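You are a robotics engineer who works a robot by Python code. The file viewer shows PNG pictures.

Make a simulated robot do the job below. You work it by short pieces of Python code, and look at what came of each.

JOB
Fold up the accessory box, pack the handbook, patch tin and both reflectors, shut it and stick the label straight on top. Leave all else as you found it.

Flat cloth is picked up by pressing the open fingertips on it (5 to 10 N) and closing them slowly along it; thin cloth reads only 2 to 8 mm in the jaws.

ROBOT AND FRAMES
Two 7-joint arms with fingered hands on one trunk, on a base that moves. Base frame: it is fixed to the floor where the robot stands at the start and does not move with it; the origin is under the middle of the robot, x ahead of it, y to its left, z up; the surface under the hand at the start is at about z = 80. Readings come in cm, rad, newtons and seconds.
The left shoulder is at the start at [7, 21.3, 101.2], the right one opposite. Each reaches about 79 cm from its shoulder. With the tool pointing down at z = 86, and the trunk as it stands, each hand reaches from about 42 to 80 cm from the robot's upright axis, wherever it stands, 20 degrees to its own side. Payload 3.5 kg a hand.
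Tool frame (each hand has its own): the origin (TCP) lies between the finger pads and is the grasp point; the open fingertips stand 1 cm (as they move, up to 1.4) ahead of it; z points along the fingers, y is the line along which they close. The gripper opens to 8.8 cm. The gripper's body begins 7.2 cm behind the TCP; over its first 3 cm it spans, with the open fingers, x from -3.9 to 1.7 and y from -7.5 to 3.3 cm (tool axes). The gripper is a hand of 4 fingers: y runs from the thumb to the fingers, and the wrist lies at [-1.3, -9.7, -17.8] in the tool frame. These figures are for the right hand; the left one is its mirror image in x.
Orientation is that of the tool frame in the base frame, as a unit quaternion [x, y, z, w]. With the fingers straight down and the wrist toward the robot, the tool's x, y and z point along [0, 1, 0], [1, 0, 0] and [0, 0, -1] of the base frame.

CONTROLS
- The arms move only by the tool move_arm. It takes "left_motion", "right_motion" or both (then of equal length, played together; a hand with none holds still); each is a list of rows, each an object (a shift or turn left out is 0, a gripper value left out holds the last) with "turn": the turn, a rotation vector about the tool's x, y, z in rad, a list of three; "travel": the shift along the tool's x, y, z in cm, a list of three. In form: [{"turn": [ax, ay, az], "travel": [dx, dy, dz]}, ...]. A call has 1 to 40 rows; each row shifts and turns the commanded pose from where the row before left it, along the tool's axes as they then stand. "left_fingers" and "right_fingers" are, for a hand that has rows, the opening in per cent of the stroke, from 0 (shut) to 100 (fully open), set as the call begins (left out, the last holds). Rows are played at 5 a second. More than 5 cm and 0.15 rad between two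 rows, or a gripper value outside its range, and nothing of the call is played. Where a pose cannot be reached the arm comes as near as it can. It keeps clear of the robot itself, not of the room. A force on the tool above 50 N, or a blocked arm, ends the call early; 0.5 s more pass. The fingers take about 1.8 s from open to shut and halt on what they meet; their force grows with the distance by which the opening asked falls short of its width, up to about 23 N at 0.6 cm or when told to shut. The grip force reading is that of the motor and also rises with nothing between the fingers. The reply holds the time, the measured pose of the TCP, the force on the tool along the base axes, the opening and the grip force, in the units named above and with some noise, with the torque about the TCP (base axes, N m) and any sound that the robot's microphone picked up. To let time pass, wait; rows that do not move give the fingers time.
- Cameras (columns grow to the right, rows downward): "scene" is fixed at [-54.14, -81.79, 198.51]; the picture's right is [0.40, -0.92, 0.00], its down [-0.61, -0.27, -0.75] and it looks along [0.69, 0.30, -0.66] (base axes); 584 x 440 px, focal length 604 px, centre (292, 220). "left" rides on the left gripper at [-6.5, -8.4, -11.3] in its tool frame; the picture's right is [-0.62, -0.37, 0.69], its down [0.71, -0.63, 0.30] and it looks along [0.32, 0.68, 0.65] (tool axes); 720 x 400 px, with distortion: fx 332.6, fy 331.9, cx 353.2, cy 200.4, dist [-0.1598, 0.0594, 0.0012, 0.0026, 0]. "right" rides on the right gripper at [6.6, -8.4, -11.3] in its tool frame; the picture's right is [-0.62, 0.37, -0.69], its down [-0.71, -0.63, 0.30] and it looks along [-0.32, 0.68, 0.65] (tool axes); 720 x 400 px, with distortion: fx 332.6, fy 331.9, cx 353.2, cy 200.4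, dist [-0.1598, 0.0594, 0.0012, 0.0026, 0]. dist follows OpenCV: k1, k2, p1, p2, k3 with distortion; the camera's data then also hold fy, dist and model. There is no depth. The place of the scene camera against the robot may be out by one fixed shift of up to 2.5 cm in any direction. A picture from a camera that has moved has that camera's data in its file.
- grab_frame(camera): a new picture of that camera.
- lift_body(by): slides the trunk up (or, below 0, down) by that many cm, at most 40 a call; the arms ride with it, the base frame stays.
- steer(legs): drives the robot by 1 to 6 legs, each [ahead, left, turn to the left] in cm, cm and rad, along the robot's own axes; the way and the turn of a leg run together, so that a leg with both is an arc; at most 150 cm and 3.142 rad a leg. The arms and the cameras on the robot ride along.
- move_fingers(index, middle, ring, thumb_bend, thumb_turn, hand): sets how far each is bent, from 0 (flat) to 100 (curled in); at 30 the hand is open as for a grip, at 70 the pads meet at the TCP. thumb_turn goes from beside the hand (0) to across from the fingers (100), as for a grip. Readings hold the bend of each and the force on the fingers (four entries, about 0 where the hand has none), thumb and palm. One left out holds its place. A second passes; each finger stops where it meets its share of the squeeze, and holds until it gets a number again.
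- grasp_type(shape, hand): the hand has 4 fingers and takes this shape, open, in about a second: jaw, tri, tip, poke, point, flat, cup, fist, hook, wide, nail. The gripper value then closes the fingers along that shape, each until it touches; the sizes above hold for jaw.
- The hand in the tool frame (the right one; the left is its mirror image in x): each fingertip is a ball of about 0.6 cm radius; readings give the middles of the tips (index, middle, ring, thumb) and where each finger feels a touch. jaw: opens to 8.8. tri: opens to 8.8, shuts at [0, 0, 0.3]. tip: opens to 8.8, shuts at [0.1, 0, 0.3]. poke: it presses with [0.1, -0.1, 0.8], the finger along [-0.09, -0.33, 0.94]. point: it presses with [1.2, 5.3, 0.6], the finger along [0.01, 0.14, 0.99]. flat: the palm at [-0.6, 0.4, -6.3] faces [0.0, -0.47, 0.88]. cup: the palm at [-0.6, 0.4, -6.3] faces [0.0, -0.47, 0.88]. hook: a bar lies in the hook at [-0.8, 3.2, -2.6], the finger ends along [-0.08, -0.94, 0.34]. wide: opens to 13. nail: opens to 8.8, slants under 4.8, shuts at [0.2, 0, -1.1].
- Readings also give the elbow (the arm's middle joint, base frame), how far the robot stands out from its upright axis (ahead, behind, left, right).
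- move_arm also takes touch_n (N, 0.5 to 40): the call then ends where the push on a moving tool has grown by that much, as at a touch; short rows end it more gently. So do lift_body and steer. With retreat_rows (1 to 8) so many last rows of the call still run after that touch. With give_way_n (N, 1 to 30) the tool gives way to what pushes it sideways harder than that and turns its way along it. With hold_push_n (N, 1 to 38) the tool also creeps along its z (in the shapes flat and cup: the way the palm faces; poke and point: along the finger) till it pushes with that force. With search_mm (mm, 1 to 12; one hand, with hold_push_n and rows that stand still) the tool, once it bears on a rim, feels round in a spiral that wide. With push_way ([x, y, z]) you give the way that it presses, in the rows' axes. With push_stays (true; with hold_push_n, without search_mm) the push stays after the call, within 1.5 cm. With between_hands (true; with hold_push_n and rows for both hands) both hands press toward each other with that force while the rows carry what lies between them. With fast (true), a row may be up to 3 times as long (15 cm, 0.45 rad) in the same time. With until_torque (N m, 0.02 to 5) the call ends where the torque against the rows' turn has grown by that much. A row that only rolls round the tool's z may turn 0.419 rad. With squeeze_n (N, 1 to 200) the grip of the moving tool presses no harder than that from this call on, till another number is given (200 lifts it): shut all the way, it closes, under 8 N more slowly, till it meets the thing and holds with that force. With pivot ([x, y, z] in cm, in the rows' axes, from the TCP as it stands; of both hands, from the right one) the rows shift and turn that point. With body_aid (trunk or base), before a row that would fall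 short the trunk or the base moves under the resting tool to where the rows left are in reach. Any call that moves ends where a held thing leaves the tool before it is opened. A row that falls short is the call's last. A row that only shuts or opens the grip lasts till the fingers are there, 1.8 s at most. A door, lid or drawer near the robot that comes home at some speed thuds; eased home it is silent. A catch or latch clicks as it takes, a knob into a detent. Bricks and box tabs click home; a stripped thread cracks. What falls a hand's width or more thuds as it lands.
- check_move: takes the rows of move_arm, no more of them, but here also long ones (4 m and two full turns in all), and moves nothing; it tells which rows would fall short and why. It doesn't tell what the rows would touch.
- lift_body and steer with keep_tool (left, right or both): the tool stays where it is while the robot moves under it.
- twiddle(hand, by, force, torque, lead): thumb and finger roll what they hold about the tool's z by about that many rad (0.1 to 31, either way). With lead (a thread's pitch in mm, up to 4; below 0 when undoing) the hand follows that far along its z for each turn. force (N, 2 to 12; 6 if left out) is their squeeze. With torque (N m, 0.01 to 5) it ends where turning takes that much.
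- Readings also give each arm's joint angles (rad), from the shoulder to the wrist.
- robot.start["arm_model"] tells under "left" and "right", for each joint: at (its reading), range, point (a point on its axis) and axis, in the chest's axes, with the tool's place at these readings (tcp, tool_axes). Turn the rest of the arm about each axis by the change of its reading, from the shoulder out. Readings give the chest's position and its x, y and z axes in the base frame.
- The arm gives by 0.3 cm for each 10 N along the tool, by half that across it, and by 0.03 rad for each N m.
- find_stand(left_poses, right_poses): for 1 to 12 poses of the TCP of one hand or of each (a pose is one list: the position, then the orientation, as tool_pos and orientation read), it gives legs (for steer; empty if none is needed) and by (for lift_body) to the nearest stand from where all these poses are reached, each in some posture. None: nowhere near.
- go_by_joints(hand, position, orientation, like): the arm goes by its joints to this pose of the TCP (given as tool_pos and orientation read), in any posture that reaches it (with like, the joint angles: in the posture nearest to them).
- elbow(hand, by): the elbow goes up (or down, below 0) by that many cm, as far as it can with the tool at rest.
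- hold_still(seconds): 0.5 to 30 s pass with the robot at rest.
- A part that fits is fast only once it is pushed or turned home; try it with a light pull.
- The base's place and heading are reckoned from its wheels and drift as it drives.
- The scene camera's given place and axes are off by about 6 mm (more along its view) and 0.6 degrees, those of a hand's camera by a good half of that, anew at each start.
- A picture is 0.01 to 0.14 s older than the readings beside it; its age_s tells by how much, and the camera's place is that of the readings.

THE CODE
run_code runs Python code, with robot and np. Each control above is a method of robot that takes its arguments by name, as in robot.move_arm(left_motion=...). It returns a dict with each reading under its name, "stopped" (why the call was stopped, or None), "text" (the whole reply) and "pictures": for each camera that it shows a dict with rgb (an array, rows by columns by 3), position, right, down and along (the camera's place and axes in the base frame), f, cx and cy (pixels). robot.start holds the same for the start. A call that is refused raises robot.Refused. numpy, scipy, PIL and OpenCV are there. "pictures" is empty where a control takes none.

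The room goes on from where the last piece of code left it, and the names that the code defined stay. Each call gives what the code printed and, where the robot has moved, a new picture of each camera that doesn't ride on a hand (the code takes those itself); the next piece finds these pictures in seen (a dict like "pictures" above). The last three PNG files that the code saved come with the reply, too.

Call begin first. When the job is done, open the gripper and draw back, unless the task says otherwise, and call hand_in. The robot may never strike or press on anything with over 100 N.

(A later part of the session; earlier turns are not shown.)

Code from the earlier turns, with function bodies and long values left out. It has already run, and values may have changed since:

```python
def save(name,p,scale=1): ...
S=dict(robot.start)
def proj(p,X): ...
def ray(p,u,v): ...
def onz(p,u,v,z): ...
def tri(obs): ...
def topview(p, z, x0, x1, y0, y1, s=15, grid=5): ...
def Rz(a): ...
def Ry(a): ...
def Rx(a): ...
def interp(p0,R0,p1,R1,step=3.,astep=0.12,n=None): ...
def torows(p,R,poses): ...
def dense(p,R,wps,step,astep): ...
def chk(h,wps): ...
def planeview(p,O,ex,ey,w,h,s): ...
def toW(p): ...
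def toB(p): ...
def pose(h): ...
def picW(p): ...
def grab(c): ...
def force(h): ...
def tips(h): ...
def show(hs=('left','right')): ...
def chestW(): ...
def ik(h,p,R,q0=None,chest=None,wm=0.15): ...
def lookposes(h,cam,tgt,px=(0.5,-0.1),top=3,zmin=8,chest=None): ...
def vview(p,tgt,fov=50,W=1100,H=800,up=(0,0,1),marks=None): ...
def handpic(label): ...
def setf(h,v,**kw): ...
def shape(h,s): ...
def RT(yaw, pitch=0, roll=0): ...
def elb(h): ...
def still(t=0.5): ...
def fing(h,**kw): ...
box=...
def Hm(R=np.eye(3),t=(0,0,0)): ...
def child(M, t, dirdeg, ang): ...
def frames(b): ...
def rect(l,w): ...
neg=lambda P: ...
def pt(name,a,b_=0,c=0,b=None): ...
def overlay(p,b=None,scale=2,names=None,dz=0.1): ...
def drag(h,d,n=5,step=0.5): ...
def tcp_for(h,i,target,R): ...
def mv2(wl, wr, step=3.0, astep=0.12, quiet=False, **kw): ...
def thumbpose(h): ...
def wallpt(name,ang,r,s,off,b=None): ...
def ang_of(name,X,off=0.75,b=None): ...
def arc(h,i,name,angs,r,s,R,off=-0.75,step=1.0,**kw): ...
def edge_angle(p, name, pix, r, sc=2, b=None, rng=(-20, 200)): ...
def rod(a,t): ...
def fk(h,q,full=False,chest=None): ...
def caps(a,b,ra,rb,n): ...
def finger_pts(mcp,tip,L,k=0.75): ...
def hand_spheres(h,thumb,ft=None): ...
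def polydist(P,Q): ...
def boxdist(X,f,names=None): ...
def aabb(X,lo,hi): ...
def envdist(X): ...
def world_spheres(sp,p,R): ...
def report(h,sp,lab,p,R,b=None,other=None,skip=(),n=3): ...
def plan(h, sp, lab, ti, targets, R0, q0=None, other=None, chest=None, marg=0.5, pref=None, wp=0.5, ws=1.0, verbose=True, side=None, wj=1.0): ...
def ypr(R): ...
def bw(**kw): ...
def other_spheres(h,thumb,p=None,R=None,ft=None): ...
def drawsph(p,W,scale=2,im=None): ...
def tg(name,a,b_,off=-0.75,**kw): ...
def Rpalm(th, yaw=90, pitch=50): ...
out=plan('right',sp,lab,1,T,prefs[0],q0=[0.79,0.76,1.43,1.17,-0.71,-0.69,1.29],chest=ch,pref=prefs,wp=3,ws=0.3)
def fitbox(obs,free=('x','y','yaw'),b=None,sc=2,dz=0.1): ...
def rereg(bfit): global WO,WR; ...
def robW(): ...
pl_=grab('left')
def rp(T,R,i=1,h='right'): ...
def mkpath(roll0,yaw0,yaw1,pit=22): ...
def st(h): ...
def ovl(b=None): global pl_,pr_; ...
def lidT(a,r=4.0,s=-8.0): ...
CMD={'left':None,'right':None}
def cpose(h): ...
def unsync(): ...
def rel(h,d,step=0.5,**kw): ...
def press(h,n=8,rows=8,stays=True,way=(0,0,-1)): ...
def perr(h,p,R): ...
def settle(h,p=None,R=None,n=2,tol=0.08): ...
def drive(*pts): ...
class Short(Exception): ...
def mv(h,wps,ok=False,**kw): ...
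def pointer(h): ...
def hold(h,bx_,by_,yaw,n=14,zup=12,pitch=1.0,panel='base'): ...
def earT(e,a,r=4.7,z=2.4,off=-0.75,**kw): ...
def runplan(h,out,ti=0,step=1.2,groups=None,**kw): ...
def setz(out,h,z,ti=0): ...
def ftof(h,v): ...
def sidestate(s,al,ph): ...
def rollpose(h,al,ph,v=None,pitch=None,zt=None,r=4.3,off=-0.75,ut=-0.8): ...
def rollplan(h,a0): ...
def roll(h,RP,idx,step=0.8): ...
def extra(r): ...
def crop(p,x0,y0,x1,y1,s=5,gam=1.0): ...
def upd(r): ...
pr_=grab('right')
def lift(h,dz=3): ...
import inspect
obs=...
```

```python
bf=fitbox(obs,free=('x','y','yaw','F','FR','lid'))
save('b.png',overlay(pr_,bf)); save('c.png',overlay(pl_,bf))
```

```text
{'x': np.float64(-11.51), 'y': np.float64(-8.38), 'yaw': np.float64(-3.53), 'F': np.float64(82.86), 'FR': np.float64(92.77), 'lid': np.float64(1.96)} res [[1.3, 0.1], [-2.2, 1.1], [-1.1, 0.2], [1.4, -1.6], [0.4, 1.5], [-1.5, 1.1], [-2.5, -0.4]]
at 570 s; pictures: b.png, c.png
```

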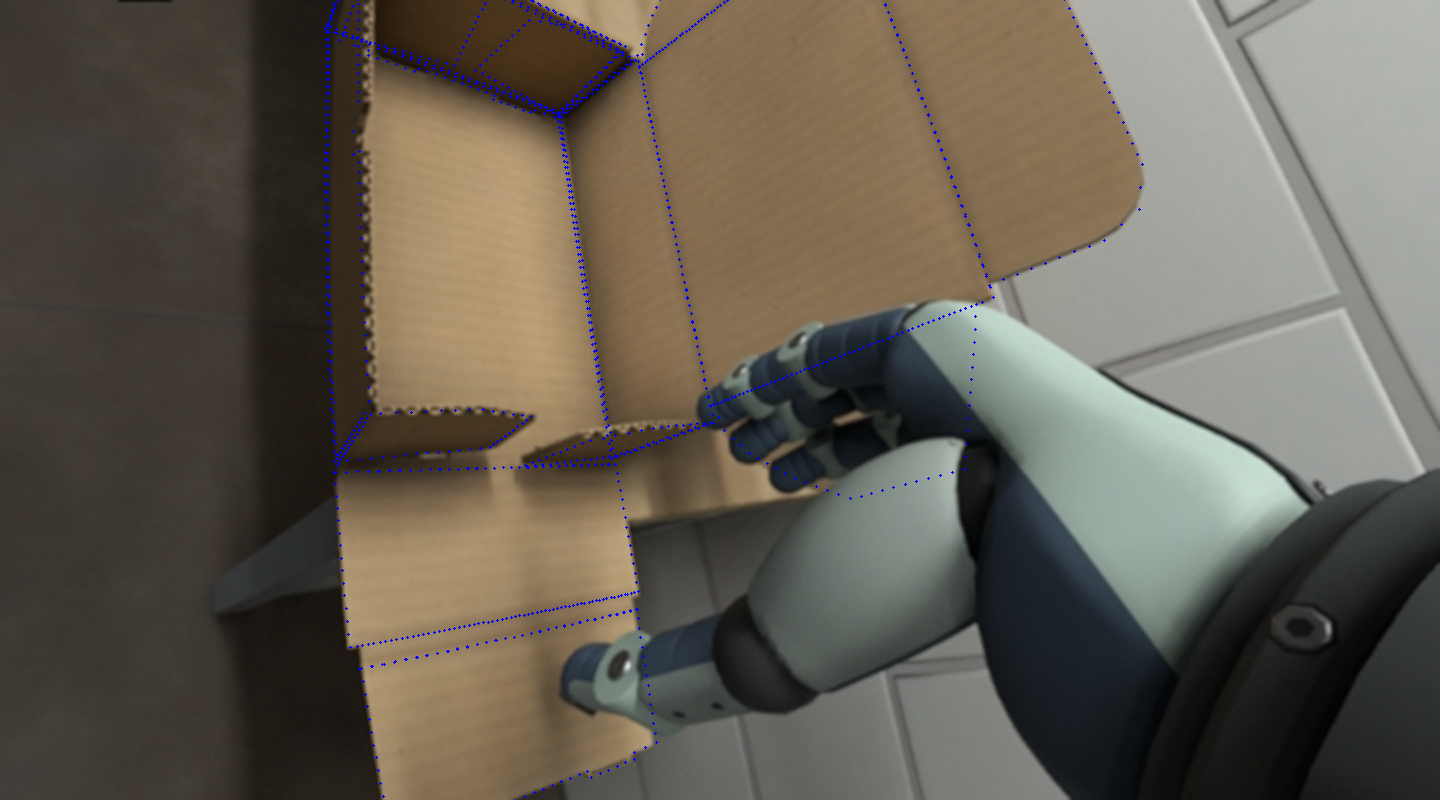

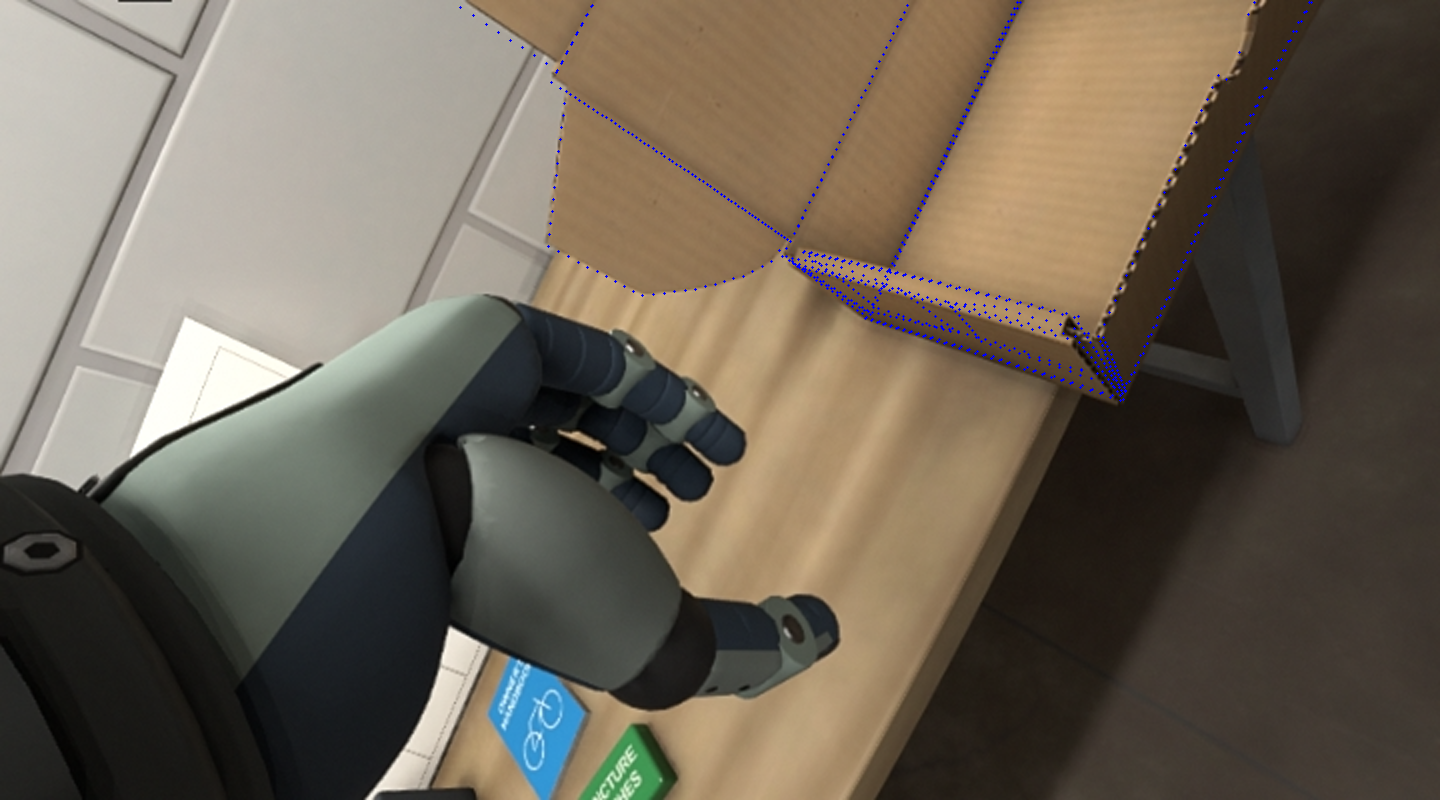

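```python
box.update(bf)
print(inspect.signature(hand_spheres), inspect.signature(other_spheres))
setf('left',75,squeeze_n=200); still(0.5)
sp,lab=hand_spheres('left',thumb='jaw')
for by_ in (3.0,3.5,4.0):
    R=RT(-78+box['yaw'],1.0); p=pt('base',-0.6,by_); p[2]=1.0
    print(by_, report('left',sp,lab,p,R,skip=('base',),n=5), ik('left',p,R)[1:])
show()
```

```text
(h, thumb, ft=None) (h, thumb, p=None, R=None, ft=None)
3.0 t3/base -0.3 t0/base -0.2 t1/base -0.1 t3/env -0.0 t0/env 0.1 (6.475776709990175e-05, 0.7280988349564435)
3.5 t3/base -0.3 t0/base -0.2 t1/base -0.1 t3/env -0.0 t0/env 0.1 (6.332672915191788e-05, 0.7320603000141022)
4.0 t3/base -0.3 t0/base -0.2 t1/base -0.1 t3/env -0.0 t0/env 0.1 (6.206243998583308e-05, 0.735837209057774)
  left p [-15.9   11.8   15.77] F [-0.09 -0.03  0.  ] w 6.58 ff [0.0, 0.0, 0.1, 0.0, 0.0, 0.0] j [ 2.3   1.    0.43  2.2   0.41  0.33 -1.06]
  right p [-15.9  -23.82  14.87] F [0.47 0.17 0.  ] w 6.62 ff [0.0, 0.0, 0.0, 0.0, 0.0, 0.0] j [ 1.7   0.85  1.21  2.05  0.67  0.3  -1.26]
at 572 s; pictures: scene
```

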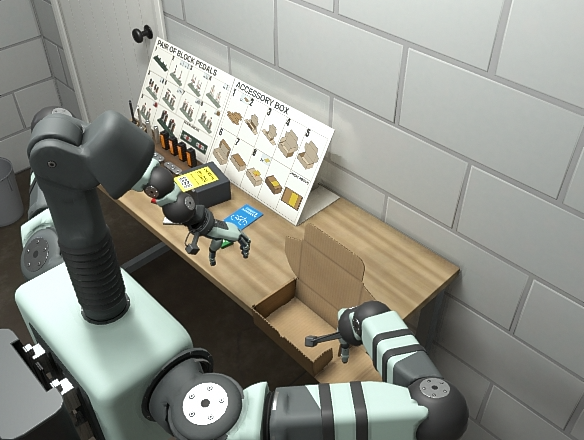

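```python
for by_ in (3.3,4.0):
    R=RT(-78+box['yaw'],1.0); p=pt('base',-0.6,by_); p[2]=1.0
    print(by_, report('left',sp,lab,p,R,n=30))
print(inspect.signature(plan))
print(set(lab))
print(out if 'out' in globals() else None)
```

```text
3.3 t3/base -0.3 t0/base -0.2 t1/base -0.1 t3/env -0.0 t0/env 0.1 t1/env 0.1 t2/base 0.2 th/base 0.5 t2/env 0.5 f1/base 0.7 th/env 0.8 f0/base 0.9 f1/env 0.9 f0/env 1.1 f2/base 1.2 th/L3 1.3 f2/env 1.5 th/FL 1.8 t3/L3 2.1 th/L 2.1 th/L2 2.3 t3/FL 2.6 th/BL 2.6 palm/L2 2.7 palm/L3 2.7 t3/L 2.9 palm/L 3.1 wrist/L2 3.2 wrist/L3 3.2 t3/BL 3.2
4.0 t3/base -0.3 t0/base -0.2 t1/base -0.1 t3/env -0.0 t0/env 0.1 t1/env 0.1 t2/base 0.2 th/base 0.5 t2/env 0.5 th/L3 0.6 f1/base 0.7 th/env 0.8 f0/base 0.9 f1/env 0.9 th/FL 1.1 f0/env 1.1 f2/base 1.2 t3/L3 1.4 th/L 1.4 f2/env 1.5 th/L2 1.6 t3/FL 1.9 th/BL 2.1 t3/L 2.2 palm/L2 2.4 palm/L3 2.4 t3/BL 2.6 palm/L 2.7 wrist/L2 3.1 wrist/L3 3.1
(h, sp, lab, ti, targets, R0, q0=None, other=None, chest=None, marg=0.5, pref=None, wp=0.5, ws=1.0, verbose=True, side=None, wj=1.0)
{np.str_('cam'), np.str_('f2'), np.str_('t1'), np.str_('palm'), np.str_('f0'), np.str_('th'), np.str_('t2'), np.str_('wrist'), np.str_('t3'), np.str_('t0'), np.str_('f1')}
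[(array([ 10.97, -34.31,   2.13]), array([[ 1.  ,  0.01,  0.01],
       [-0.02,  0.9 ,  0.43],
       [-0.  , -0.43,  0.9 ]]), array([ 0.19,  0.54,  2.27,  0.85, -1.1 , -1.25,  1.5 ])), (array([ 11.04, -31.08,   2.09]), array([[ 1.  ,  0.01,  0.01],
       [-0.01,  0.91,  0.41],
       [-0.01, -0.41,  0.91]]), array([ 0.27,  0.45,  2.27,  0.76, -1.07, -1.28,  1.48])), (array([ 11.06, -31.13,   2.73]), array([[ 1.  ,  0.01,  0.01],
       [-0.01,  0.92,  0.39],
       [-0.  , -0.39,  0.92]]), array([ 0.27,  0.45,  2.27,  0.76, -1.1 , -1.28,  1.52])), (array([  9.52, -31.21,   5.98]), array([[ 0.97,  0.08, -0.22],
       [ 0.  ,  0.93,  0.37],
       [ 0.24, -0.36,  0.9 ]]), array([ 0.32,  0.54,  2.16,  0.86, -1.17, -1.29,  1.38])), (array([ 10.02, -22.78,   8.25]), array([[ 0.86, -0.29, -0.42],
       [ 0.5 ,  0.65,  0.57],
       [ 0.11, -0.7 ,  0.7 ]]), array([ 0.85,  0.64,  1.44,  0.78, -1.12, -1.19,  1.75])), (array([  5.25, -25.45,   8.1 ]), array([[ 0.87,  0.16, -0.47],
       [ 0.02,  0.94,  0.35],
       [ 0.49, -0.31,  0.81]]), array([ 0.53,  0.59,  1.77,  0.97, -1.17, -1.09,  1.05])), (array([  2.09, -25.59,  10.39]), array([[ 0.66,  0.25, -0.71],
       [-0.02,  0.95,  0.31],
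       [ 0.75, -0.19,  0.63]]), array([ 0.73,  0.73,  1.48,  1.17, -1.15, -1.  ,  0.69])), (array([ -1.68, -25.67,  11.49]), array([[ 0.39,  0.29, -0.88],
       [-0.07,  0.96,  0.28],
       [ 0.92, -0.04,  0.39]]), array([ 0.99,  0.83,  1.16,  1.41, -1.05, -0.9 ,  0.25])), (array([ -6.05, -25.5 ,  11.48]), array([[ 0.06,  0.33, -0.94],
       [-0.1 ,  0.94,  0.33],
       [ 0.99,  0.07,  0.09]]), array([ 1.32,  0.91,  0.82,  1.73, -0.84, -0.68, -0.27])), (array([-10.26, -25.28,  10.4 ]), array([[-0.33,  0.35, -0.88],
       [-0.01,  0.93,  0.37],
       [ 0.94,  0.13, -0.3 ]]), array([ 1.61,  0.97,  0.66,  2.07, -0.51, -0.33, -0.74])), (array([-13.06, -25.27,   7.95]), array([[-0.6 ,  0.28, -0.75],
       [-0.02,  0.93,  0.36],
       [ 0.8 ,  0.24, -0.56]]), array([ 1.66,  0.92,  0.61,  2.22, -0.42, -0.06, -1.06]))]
at 572 s; pictures: none, as the robot has not moved
```

```python
hold('left',-0.6,3.3,-78,n=18,zup=13)
pointer('right'); fing('right',index=0); still(0.5); print(S['right_fingertips'])
sp,lab=hand_spheres('right',thumb='point')
oth=other_spheres('left','jaw')
A=[0,12,25,40,55,70,86]
T=[tg('R',5.3,-10,-1.6),tg('R',5.3,-5.5,-1.5)]+[tg('R',5.3,-(5.5-0.7*a/86),R=a) for a in A]
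pref=[RT(40,45),RT(40,45)]+[RT(40+a*0.2,45-a*0.45) for a in A]
out=plan('right',sp,lab,0,T,pref[0],other=oth,pref=pref)
```

```text
left p [-11.88  -5.37   1.23] F [-2.73  4.12 19.5 ] w 6.61 ff [0.0, 7.9, 0.0, 0.0, 11.1, 0.1] j [ 1.6   0.35  0.61  1.4  -0.04 -0.29 -1.67]
[[0.88, 7.86, -1.67], [-0.8, -0.6, -4.82], [-2.1, -0.82, -5.27], [1.47, 2.55, -2.22]]
[[1.0, 8.09, -2.15], [-0.8, -0.6, -4.82], [-2.1, -0.82, -5.27], [1.47, 2.55, -2.22]]
0 tip [-22.49 -23.89  -1.45] err 0.00 ypr [40. 45.  0.] jm 0.53 f0/R 3.4 f0/R2 3.6 f0/R3 3.8
1 tip [-18.   -24.16  -1.35] err 0.00 ypr [40. 44. -0.] jm 0.61 f0/R2 0.3 f0/R 0.3 f0/R3 0.4
2 tip [-18.   -24.16  -0.6 ] err 0.04 ypr [-10.  35.  65.] jm 0.44 f0/R 0.0 f0/R2 0.0 f0/R3 0.3
3 tip [-17.9  -24.21   0.52] err 0.00 ypr [-2. 42. 56.] jm 0.42 f0/R 0.1 f0/R2 0.2 f0/R3 0.5
4 tip [-17.78 -24.     1.71] err 0.00 ypr [ 6. 46. 47.] jm 0.41 f0/R 0.3 f0/R2 0.3 f0/R3 0.8
5 tip [-17.62 -23.43   2.98] err 0.00 ypr [15. 49. 39.] jm 0.42 f0/R 0.5 f0/R2 0.5 f0/R3 0.9
6 tip [-17.45 -22.55   4.06] err 0.00 ypr [24. 50. 31.] jm 0.46 f0/R 0.7 f0/R2 0.7 f0/R3 1.1
7 tip [-17.26 -21.42   4.87] err 0.00 ypr [33. 49. 25.] jm 0.52 f0/R 0.8 f0/R2 0.9 f0/R3 1.3
8 tip [-17.04 -20.03   5.38] err 0.00 ypr [40. 46. 19.] jm 0.63 f0/R 0.9 f0/R2 1.1 f0/R3 1.5
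at 585 s; pictures: scene
```

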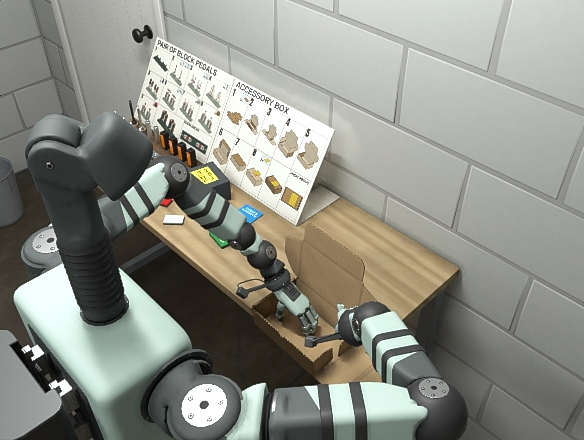

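```python
out=[]
for (t,b),R in zip(T,pref):
    p=tcp_for('right',0,t,R); q,e,m=ik('right',p,R)
    print(np.round(t,1),np.round(p,1),'e %.2f m %.2f'%(e,m),report('right',sp,lab,p,R,b=b,other=oth,n=7))
    out.append((p,R,q))
```

```text
[-22.5 -23.9  -1.4] [-25.1 -27.4  -8.7] e 0.00 m 0.53 t0/R 2.9 t0/R2 3.3 f0/R 3.4 t0/R3 3.6 f0/R2 3.6 f0/R3 3.8 t0/base 5.7
[-18.  -24.2  -1.3] [-20.6 -27.6  -8.6] e 0.00 m 0.55 f0/R2 0.3 f0/R 0.3 f0/R3 0.4 t0/R 0.8 t0/R2 1.1 t0/R3 1.7 f2/R3 2.0
[-18.  -24.2  -0.6] [-20.6 -27.6  -7.8] e 0.00 m 0.56 f0/R -0.4 f0/R2 -0.3 f0/R3 -0.2 t0/R 0.0 t0/R2 0.6 t0/R3 1.3 f2/R3 1.6
[-17.9 -24.2   0.5] [-20.8 -28.2  -6.3] e 0.00 m 0.61 f0/R2 -0.3 f0/R -0.3 f0/R3 -0.2 t0/R 0.0 t0/R2 0.6 t0/R3 1.3 f2/R3 1.9
[-17.8 -24.    1.7] [-21.  -28.6  -4.6] e 0.00 m 0.67 f0/R -0.2 f0/R2 -0.1 f0/R3 -0.1 t0/R 0.0 t0/R2 0.6 t0/R3 1.3 f1/R3 2.4
[-17.6 -23.4   3. ] [-21.1 -28.7  -2.6] e 0.00 m 0.74 f0/R -0.0 f0/R2 -0.0 t0/R 0.0 f0/R3 0.1 t0/R2 0.6 t0/R3 1.3 f1/R3 2.9
[-17.4 -22.5   4.1] [-21.  -28.5  -0.8] e 0.00 m 0.78 t0/R 0.0 f0/R 0.1 f0/R2 0.1 f0/R3 0.4 t0/R2 0.6 t0/R3 1.3 t0/FR 3.3
[-17.3 -21.4   4.9] [-20.8 -28.    0.9] e 0.00 m 0.69 t0/R 0.0 f0/R 0.3 f0/R2 0.3 t0/R2 0.6 f0/R3 0.6 t0/R3 1.3 t0/FR 2.2
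[-17.  -20.    5.4] [-20.4 -27.1   2.4] e 0.00 m 0.65 t0/R 0.0 f0/R 0.5 f0/R2 0.5 t0/R2 0.6 f0/R3 0.8 t0/FR 0.8 f0/FR 1.3
at 585 s; pictures: none, as the robot has not moved
```

```python
R1=RT(40,30); w=[(tcp_for('right',0,(-23,-24,13),R1),R1),(out[0][0]+[0,0,4],out[0][1]),out[0][:2]]
print(chk('right',w+[o[:2] for o in out[1:]]))
mv('right',w,step=2.5); print(tips('right')[0])
runplan('right',out,groups=[[1]])
ovl()
```

```text
every row is in reach
right fingertips at the last pose, as now bent (base frame): [[22.3, -56.9, 85.4], [16.3, -63.8, 87.1], [16.9, -65.0, 87.6], [17.7, -59.8, 84.9]]
  right p [-24.73 -27.26  -9.07] F [ 0.33 -0.63  0.6 ] w 3.98 ff [0.0, 0.0, 0.1, 0.1, 0.0, 0.1] j [ 0.45  0.64  1.13  1.03 -1.17 -0.3  -1.91]
[-22.21 -23.8   -1.81]
[1] [-17.66 -24.    -1.5 ]    F [-0.38  0.18  0.3 ] ff [0.0, 0.1, 0.0, 0.0, 0.0, 0.0] other [-3.01  2.22 19.3 ] [0.0, 7.7, 0.1, 0.0, 11.6, 0.0]
at 589 s; pictures: scene, b.png, c.png
```

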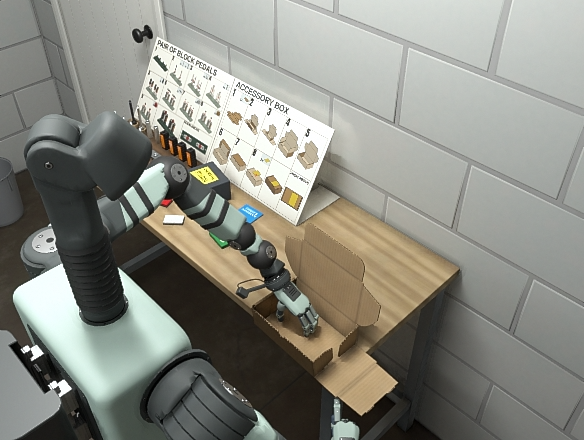

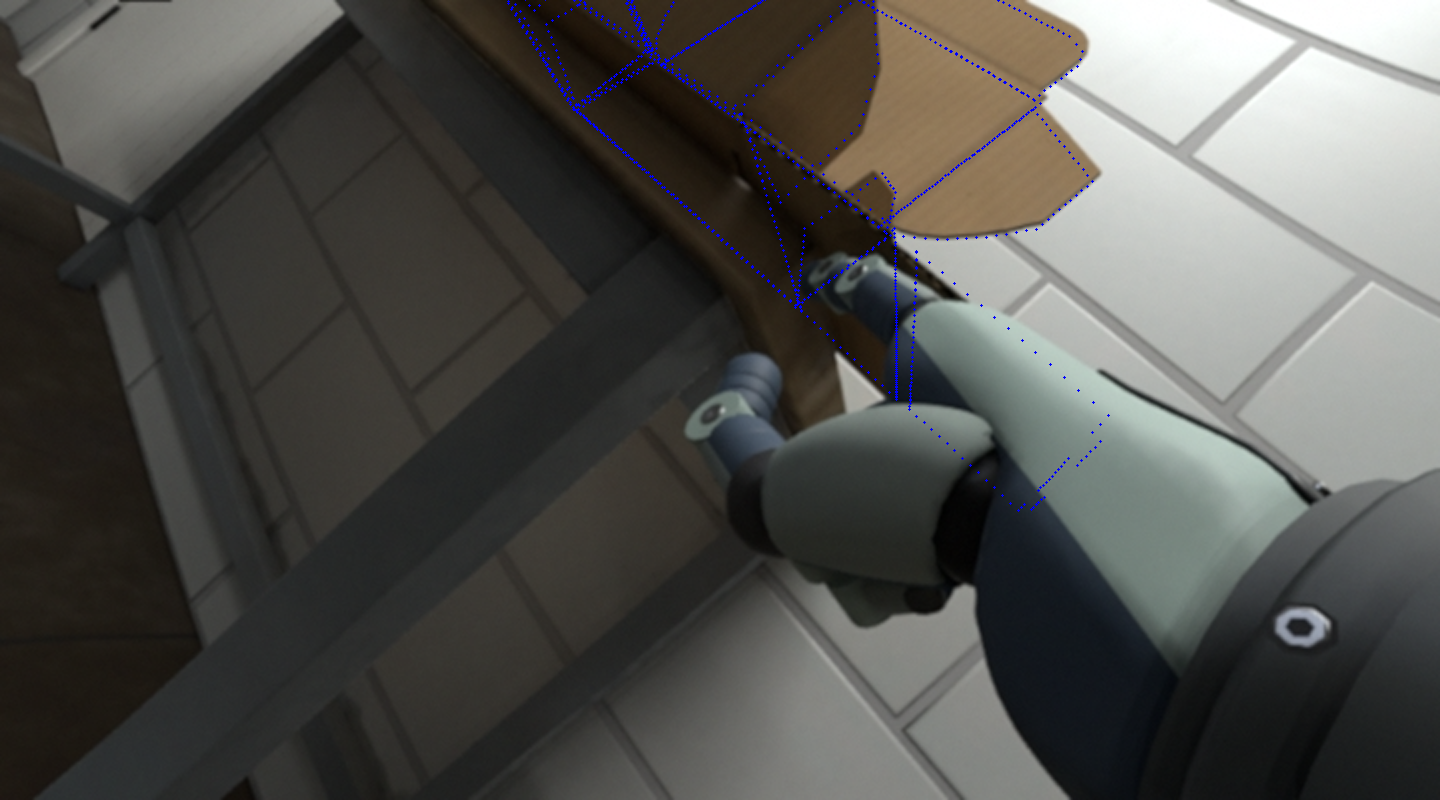

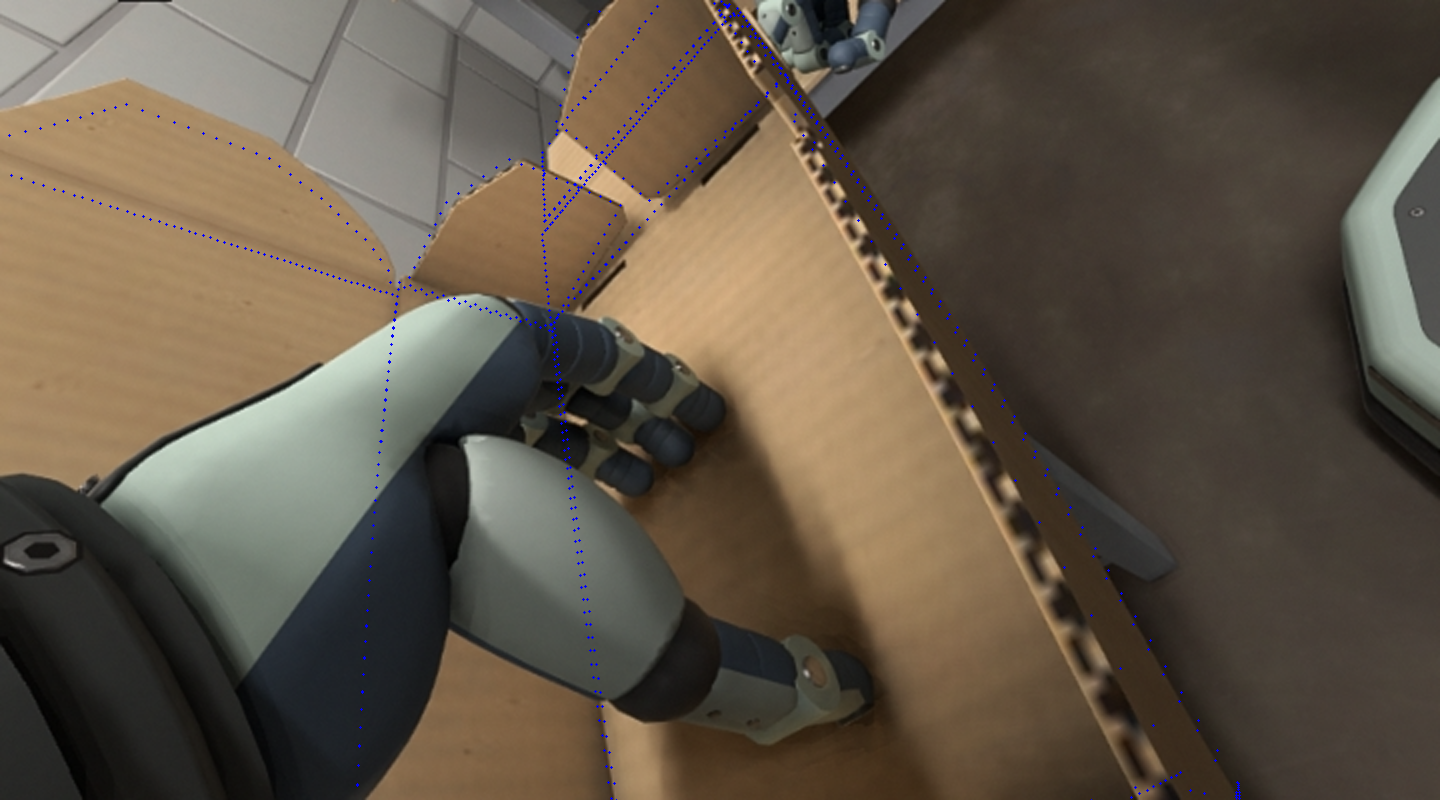

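```python
runplan('right',out,groups=[[2],[3],[4],[5],[6],[7],[8]])
ovl(bw(R=84))
```

```text
[2] [-17.76 -24.    -0.85]    F [-0.34 -0.23  0.6 ] ff [0.1, 0.0, 0.0, 0.0, 0.1, 0.0] other [-2.72  1.69 17.6 ] [0.0, 5.8, 0.1, 0.1, 12.1, 0.0]
[3] [-17.66 -24.04   0.51]    F [ 0.16  0.16 -1.6 ] ff [1.6, 0.0, 0.1, 0.0, 0.0, 0.0] other [-3.38  3.26 19.  ] [0.0, 6.7, 0.0, 0.1, 12.5, 0.0]
[4] [-17.44 -23.69   1.42]    F [-0.47 -0.17 -2.  ] ff [2.3, 0.0, 0.0, 0.0, 0.1, 0.0] other [-3.02  2.54 19.5 ] [0.0, 7.1, 0.1, 0.0, 11.8, 0.1]
[5] [-17.27 -23.37   2.56]    F [ 0.2  -2.37 -0.8 ] ff [2.5, 0.0, 0.0, 0.0, 0.0, 0.0] other [-2.32  3.85 18.6 ] [0.1, 7.8, 0.1, 0.0, 10.9, 0.0]
[6] [-16.94 -22.55   3.99]    F [-0.5  -1.88 -2.4 ] ff [2.2, 0.0, 0.0, 0.0, 0.0, 0.0] other [-1.81  3.6  18.8 ] [0.1, 7.1, 0.0, 0.0, 12.1, 0.1]
[7] [-17.38 -21.77   3.9 ]    F [-0.73 -1.53 -1.1 ] ff [1.5, 0.1, 0.0, 0.0, 0.1, 0.0] other [-0.2   3.85 17.6 ] [0.0, 5.4, 0.0, 0.0, 11.6, 0.0]
[8] [-17.4  -19.7    5.39]    F [ 1.07 -1.21 -0.3 ] ff [1.8, 0.1, 0.0, 0.1, 0.1, 0.1] other [-1.11  3.74 17.3 ] [0.1, 7.3, 0.1, 0.1, 10.2, 0.1]
at 596 s; pictures: scene, b.png, c.png
```

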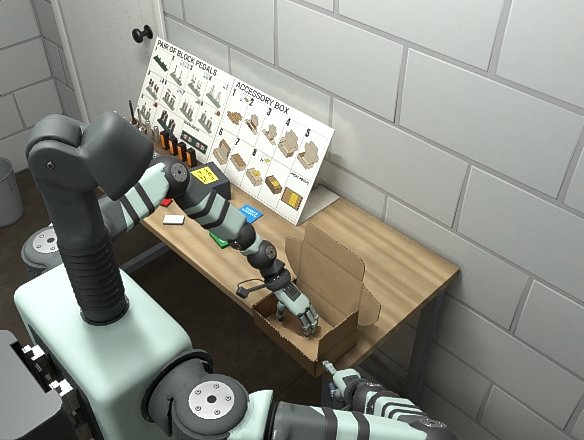

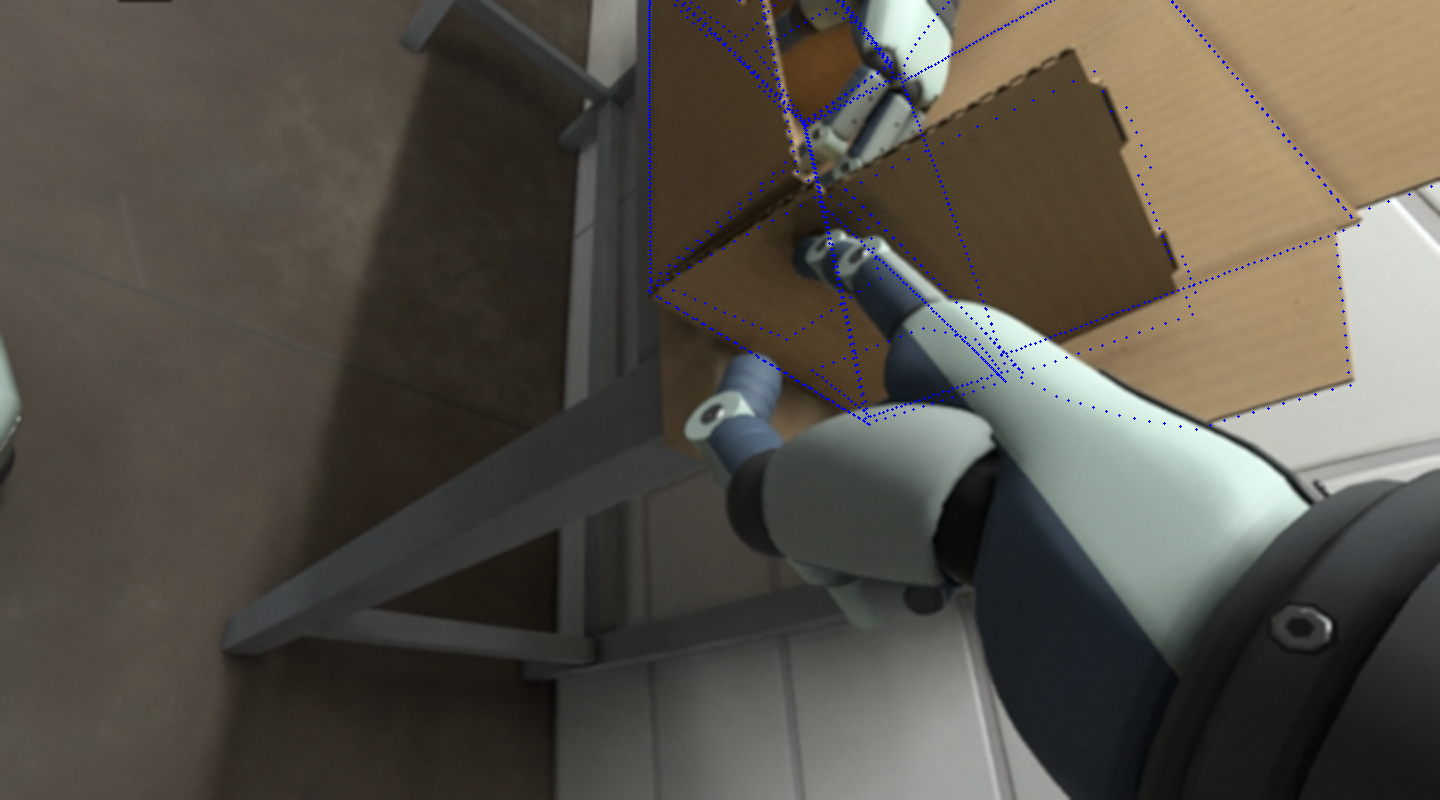

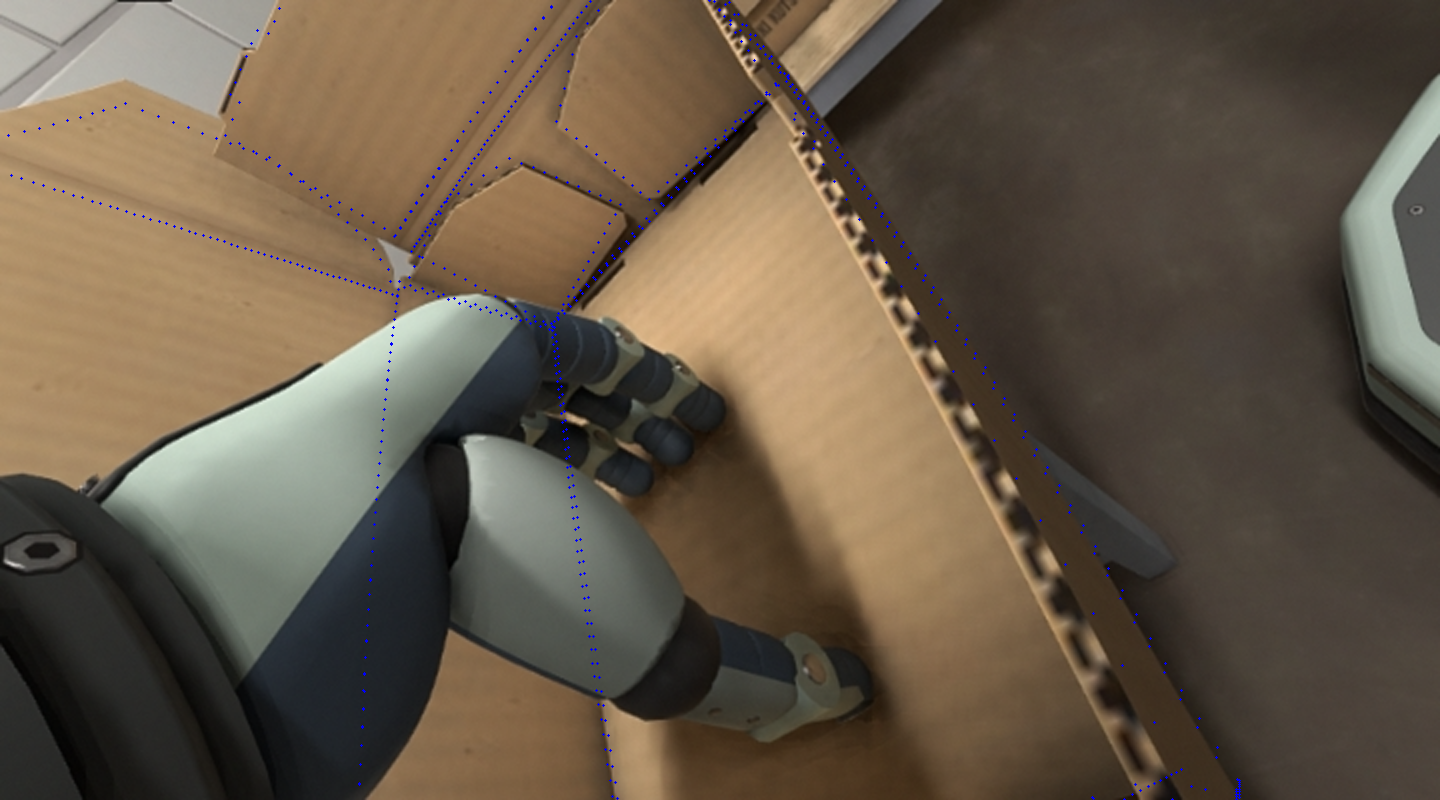

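```python
runplan('right',out,groups=[[7,6,5]])
p,R=cpose('right'); mv('right',[(p+[-5,-4,0],R)],step=1.5,quiet=True); print(tips('right')[0]); st('right')
ovl(bw(R=52))
RP=rollplan('right',52)
for i,(p,R,v,b) in enumerate(RP):
    q,e,m=ik('right',p,R)
    sp,lab=hand_spheres('right','jaw',ft=ftof('right',np.clip(v,0,100)))
    print(i,np.round(p,1),np.round(ypr(R)),'v %.0f e %.2f m %.2f'%(v,e,m),report('right',sp,lab,p,R,b=b,other=oth,n=9))
```

```text
[7, 6, 5] [-17.26 -23.15   3.01]    F [-1.02  0.17 -0.2 ] ff [0.0, 0.0, 0.0, 0.0, 0.0, 0.0] other [ 0.21  2.09 17.5 ] [0.1, 3.5, 0.0, 0.0, 14.0, 0.0]
[-22.43 -27.24   2.82]
   F [ 0.22  0.29 -0.3 ] ff [0.1, 0.0, 0.0, 0.0, 0.0, 0.1] other [ 0.13  3.23 17.8 ] [0.0, 6.0, 0.1, 0.1, 11.5, 0.1]
0 [-13.8 -31.3   5.7] [86. 38.  0.] v 60 e 0.00 m 0.77 f1/R3 1.0 f2/R3 1.4 f0/R3 1.8 t2/R3 2.1 t0/R3 2.2 t1/R3 2.3 t0/R2 4.5 t1/R2 4.5 t2/R2 4.7
1 [-13.7 -29.9   6.8] [86. 38.  0.] v 60 e 0.00 m 0.78 f1/R3 -0.7 f2/R3 -0.2 f0/R3 -0.0 t2/R3 0.3 t0/R3 0.4 t1/R3 0.5 t0/R2 3.7 t1/R2 3.7 t2/R2 4.0
2 [-13.5 -26.    9.4] [86. 36.  0.] v 60 e 0.00 m 0.79 f1/R3 -0.4 f2/R3 -0.1 t0/R3 -0.0 t1/R3 0.0 t2/R3 0.0 f0/R3 0.1 t0/R2 3.6 t1/R2 3.6 t2/R2 4.0
3 [-13.2 -22.   10.2] [86. 34.  0.] v 60 e 0.00 m 0.81 t0/R3 -0.0 f1/R3 -0.0 t1/R3 0.0 t2/R3 0.2 f0/R3 0.4 f2/R3 0.5 t0/R2 3.6 t1/R2 3.6 t2/R2 4.0
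4 [-13.1 -19.6   9.7] [86. 32.  0.] v 60 e 0.00 m 0.83 t0/R3 -0.0 t1/R3 0.0 t2/R3 0.3 f1/R3 0.4 f0/R3 0.8 f2/R3 1.0 t3/R2 2.5 t3/R 2.5 t3/R3 2.6
5 [-13.  -18.1   8.4] [86. 30.  0.] v 60 e 0.00 m 0.85 t0/R3 -0.0 t1/R3 0.0 t2/R3 0.4 f1/R3 0.8 t3/R 0.9 t3/R2 0.9 f0/R3 1.0 f2/R3 1.3 t3/R3 1.4
6 [-12.9 -17.2   6.7] [86. 28.  0.] v 59 e 0.00 m 0.84 t0/R3 -0.0 t1/R3 0.0 t3/R 0.1 t2/R3 0.4 t3/FR 0.7 f1/R3 1.0 f0/R3 1.0 th/R 1.0 t3/R2 1.1
7 [-13.  -17.2   5.7] [86. 16.  0.] v 54 e 0.00 m 0.74 t0/R3 -0.1 t1/R3 0.0 t3/R 0.1 t2/R3 0.2 t3/FR 0.7 f0/R3 0.9 f1/R3 1.0 th/R 1.0 f2/R3 1.3
8 [-13.  -17.4   4.6] [86.  8.  0.] v 47 e 0.00 m 0.70 t0/R3 -0.1 t1/R3 0.0 t3/R 0.1 t2/R3 0.1 t3/FR 0.7 f0/R3 0.9 f1/R3 1.0 f2/R3 1.2 th/R 1.2
9 [-13.  -17.8   3.7] [86.  1. -0.] v 36 e 0.00 m 0.67 t0/R3 -0.1 t1/R3 0.0 t3/R 0.1 t2/R3 0.1 t3/FR 0.7 f0/R3 0.9 f1/R3 1.1 t3/BR 1.1 f2/R3 1.1
10 [-13.  -18.3   3.1] [86. -2.  0.] v 26 e 0.00 m 0.66 t0/R3 0.0 t1/R3 0.0 t2/R3 0.1 t3/R 0.1 t3/FR 0.7 f0/R3 0.8 f2/R3 1.0 f1/R3 1.0 t3/BR 1.1
11 [-13.1 -18.7   2.7] [86. -4.  0.] v 13 e 0.00 m 0.65 t0/R3 0.0 t1/R3 0.0 t2/R3 0.1 t3/R 0.1 t0/FR 0.2 t1/FR 0.4 f0/R3 0.5 t3/FR 0.7 f0/FR 0.7
at 599 s; pictures: scene, b.png, c.png
```

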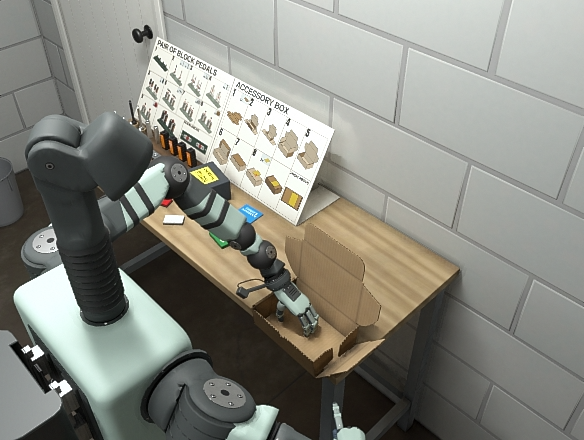

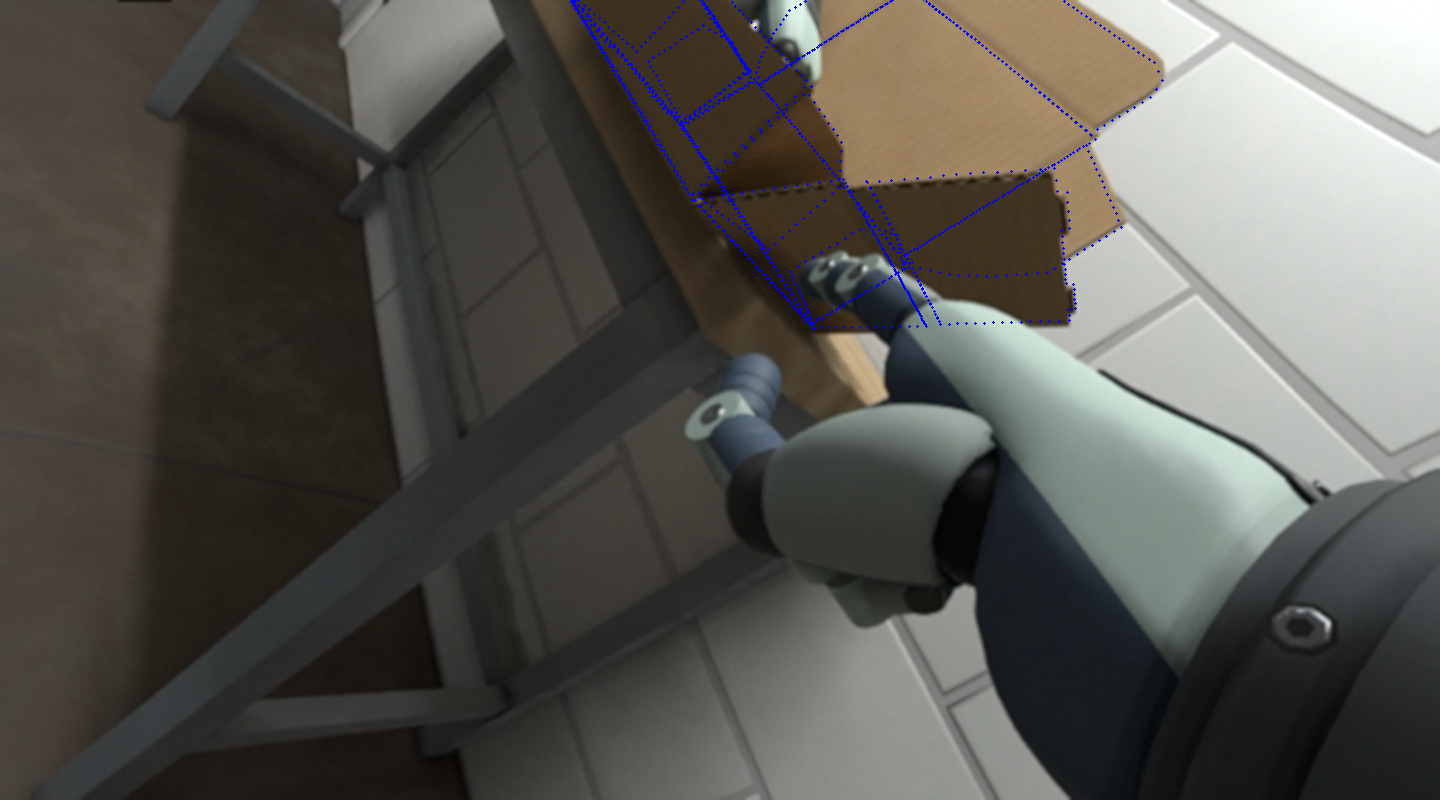

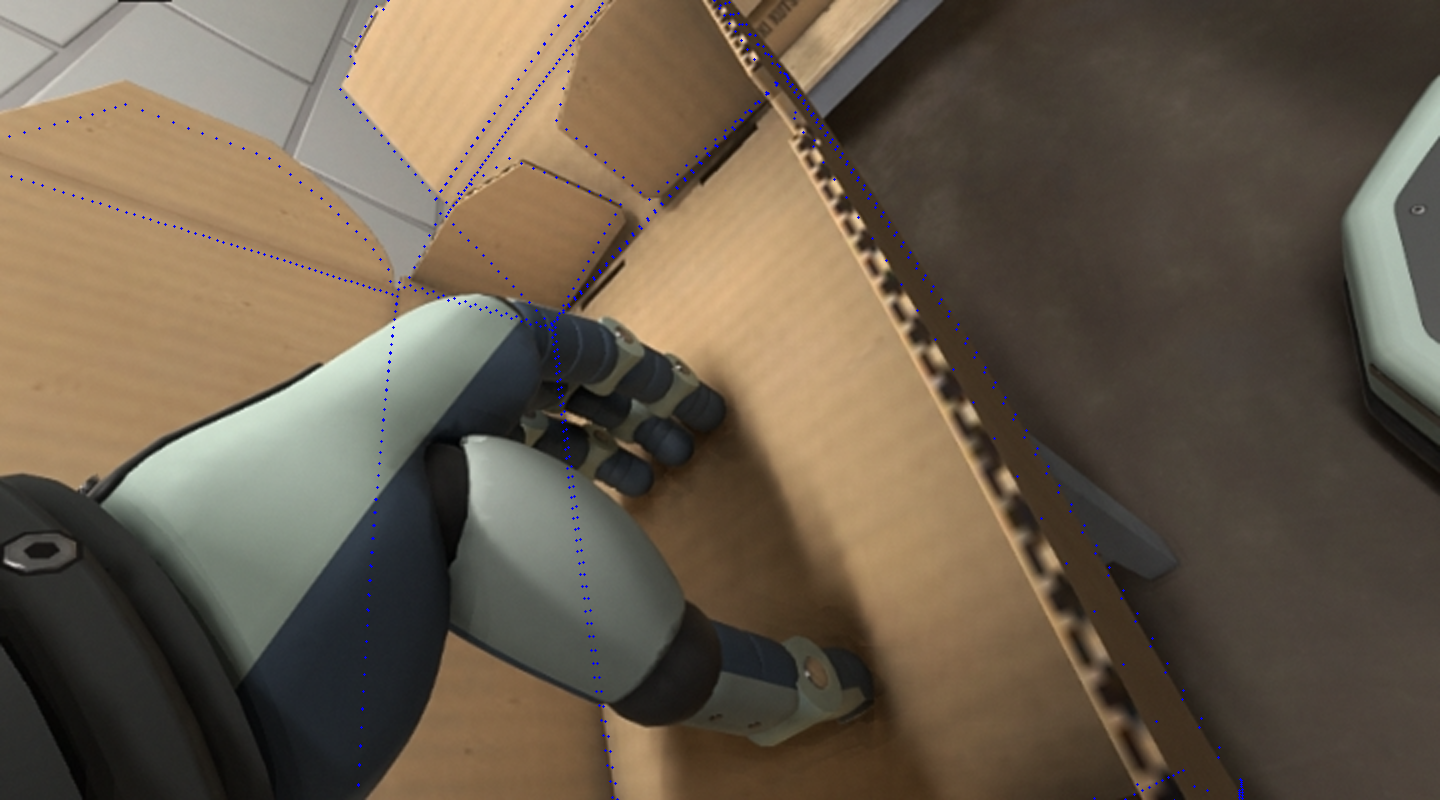

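```python
p,R=cpose('right'); mv('right',[(p+[-1,-3,1],R)],quiet=True)
shape('right','jaw'); setf('right',60); still(0.5)
p0,R0=RP[0][:2]
w=[([-23,-38,3],RT(70,36)),(p0+[0,-4,-0.5],R0),(p0,R0)]
print(chk('right',w+[r[:2] for r in RP[1:]]))
mv('right',w,step=2); settle('right')
print(tips('right'))
roll('right',RP,[1,2,3])
ovl(RP[3][3])
```

```text
every row is in reach
right fingertips at the last pose, as now bent (base frame): [[27.3, -53.7, 82.5], [28.5, -54.2, 82.5], [29.8, -54.8, 82.8], [25.1, -59.9, 82.9]]
  right p [-13.63 -31.16   5.52] F [0.18 0.7  0.1 ] w 5.39 ff [0.0, 0.0, 0.1, 0.0, 0.1, 0.0] j [ 1.11  0.7   1.08  0.87 -0.57 -1.23 -1.77]
[[-14.27 -28.28   7.52]
 [-12.77 -28.3    7.49]
 [-11.44 -28.69   7.67]
 [-14.   -33.42   3.46]]
1 mid [  0.16 -18.76   8.41] thumb [ -0.76 -23.82   4.35] w 5.38   F [-0.53 -0.61 -0.5 ] ff [0.1, 0.1, 0.0, 0.0, 0.0, 0.0] other [-1.    1.03 17.3 ] [0.0, 4.1, 0.1, 0.0, 13.1, 0.1]
2 mid [ -0.04 -14.67  10.89] thumb [ -0.95 -19.88   7.02] w 5.32   F [-0.12 -0.26 -0.2 ] ff [0.1, 0.4, 0.0, 0.0, 0.0, 0.0] other [-1.1   2.79 18.4 ] [0.1, 6.3, 0.0, 0.0, 11.7, 0.0]
3 mid [  0.06 -10.76  11.55] thumb [ -0.94 -15.97   7.92] w 5.36   F [-0.1 -1.2  0.1] ff [0.0, 0.6, 0.0, 0.0, 0.1, 0.0] other [-1.8   2.97 17.6 ] [0.0, 5.9, 0.0, 0.0, 11.9, 0.0]
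at 612 s; pictures: scene, b.png, c.png
```

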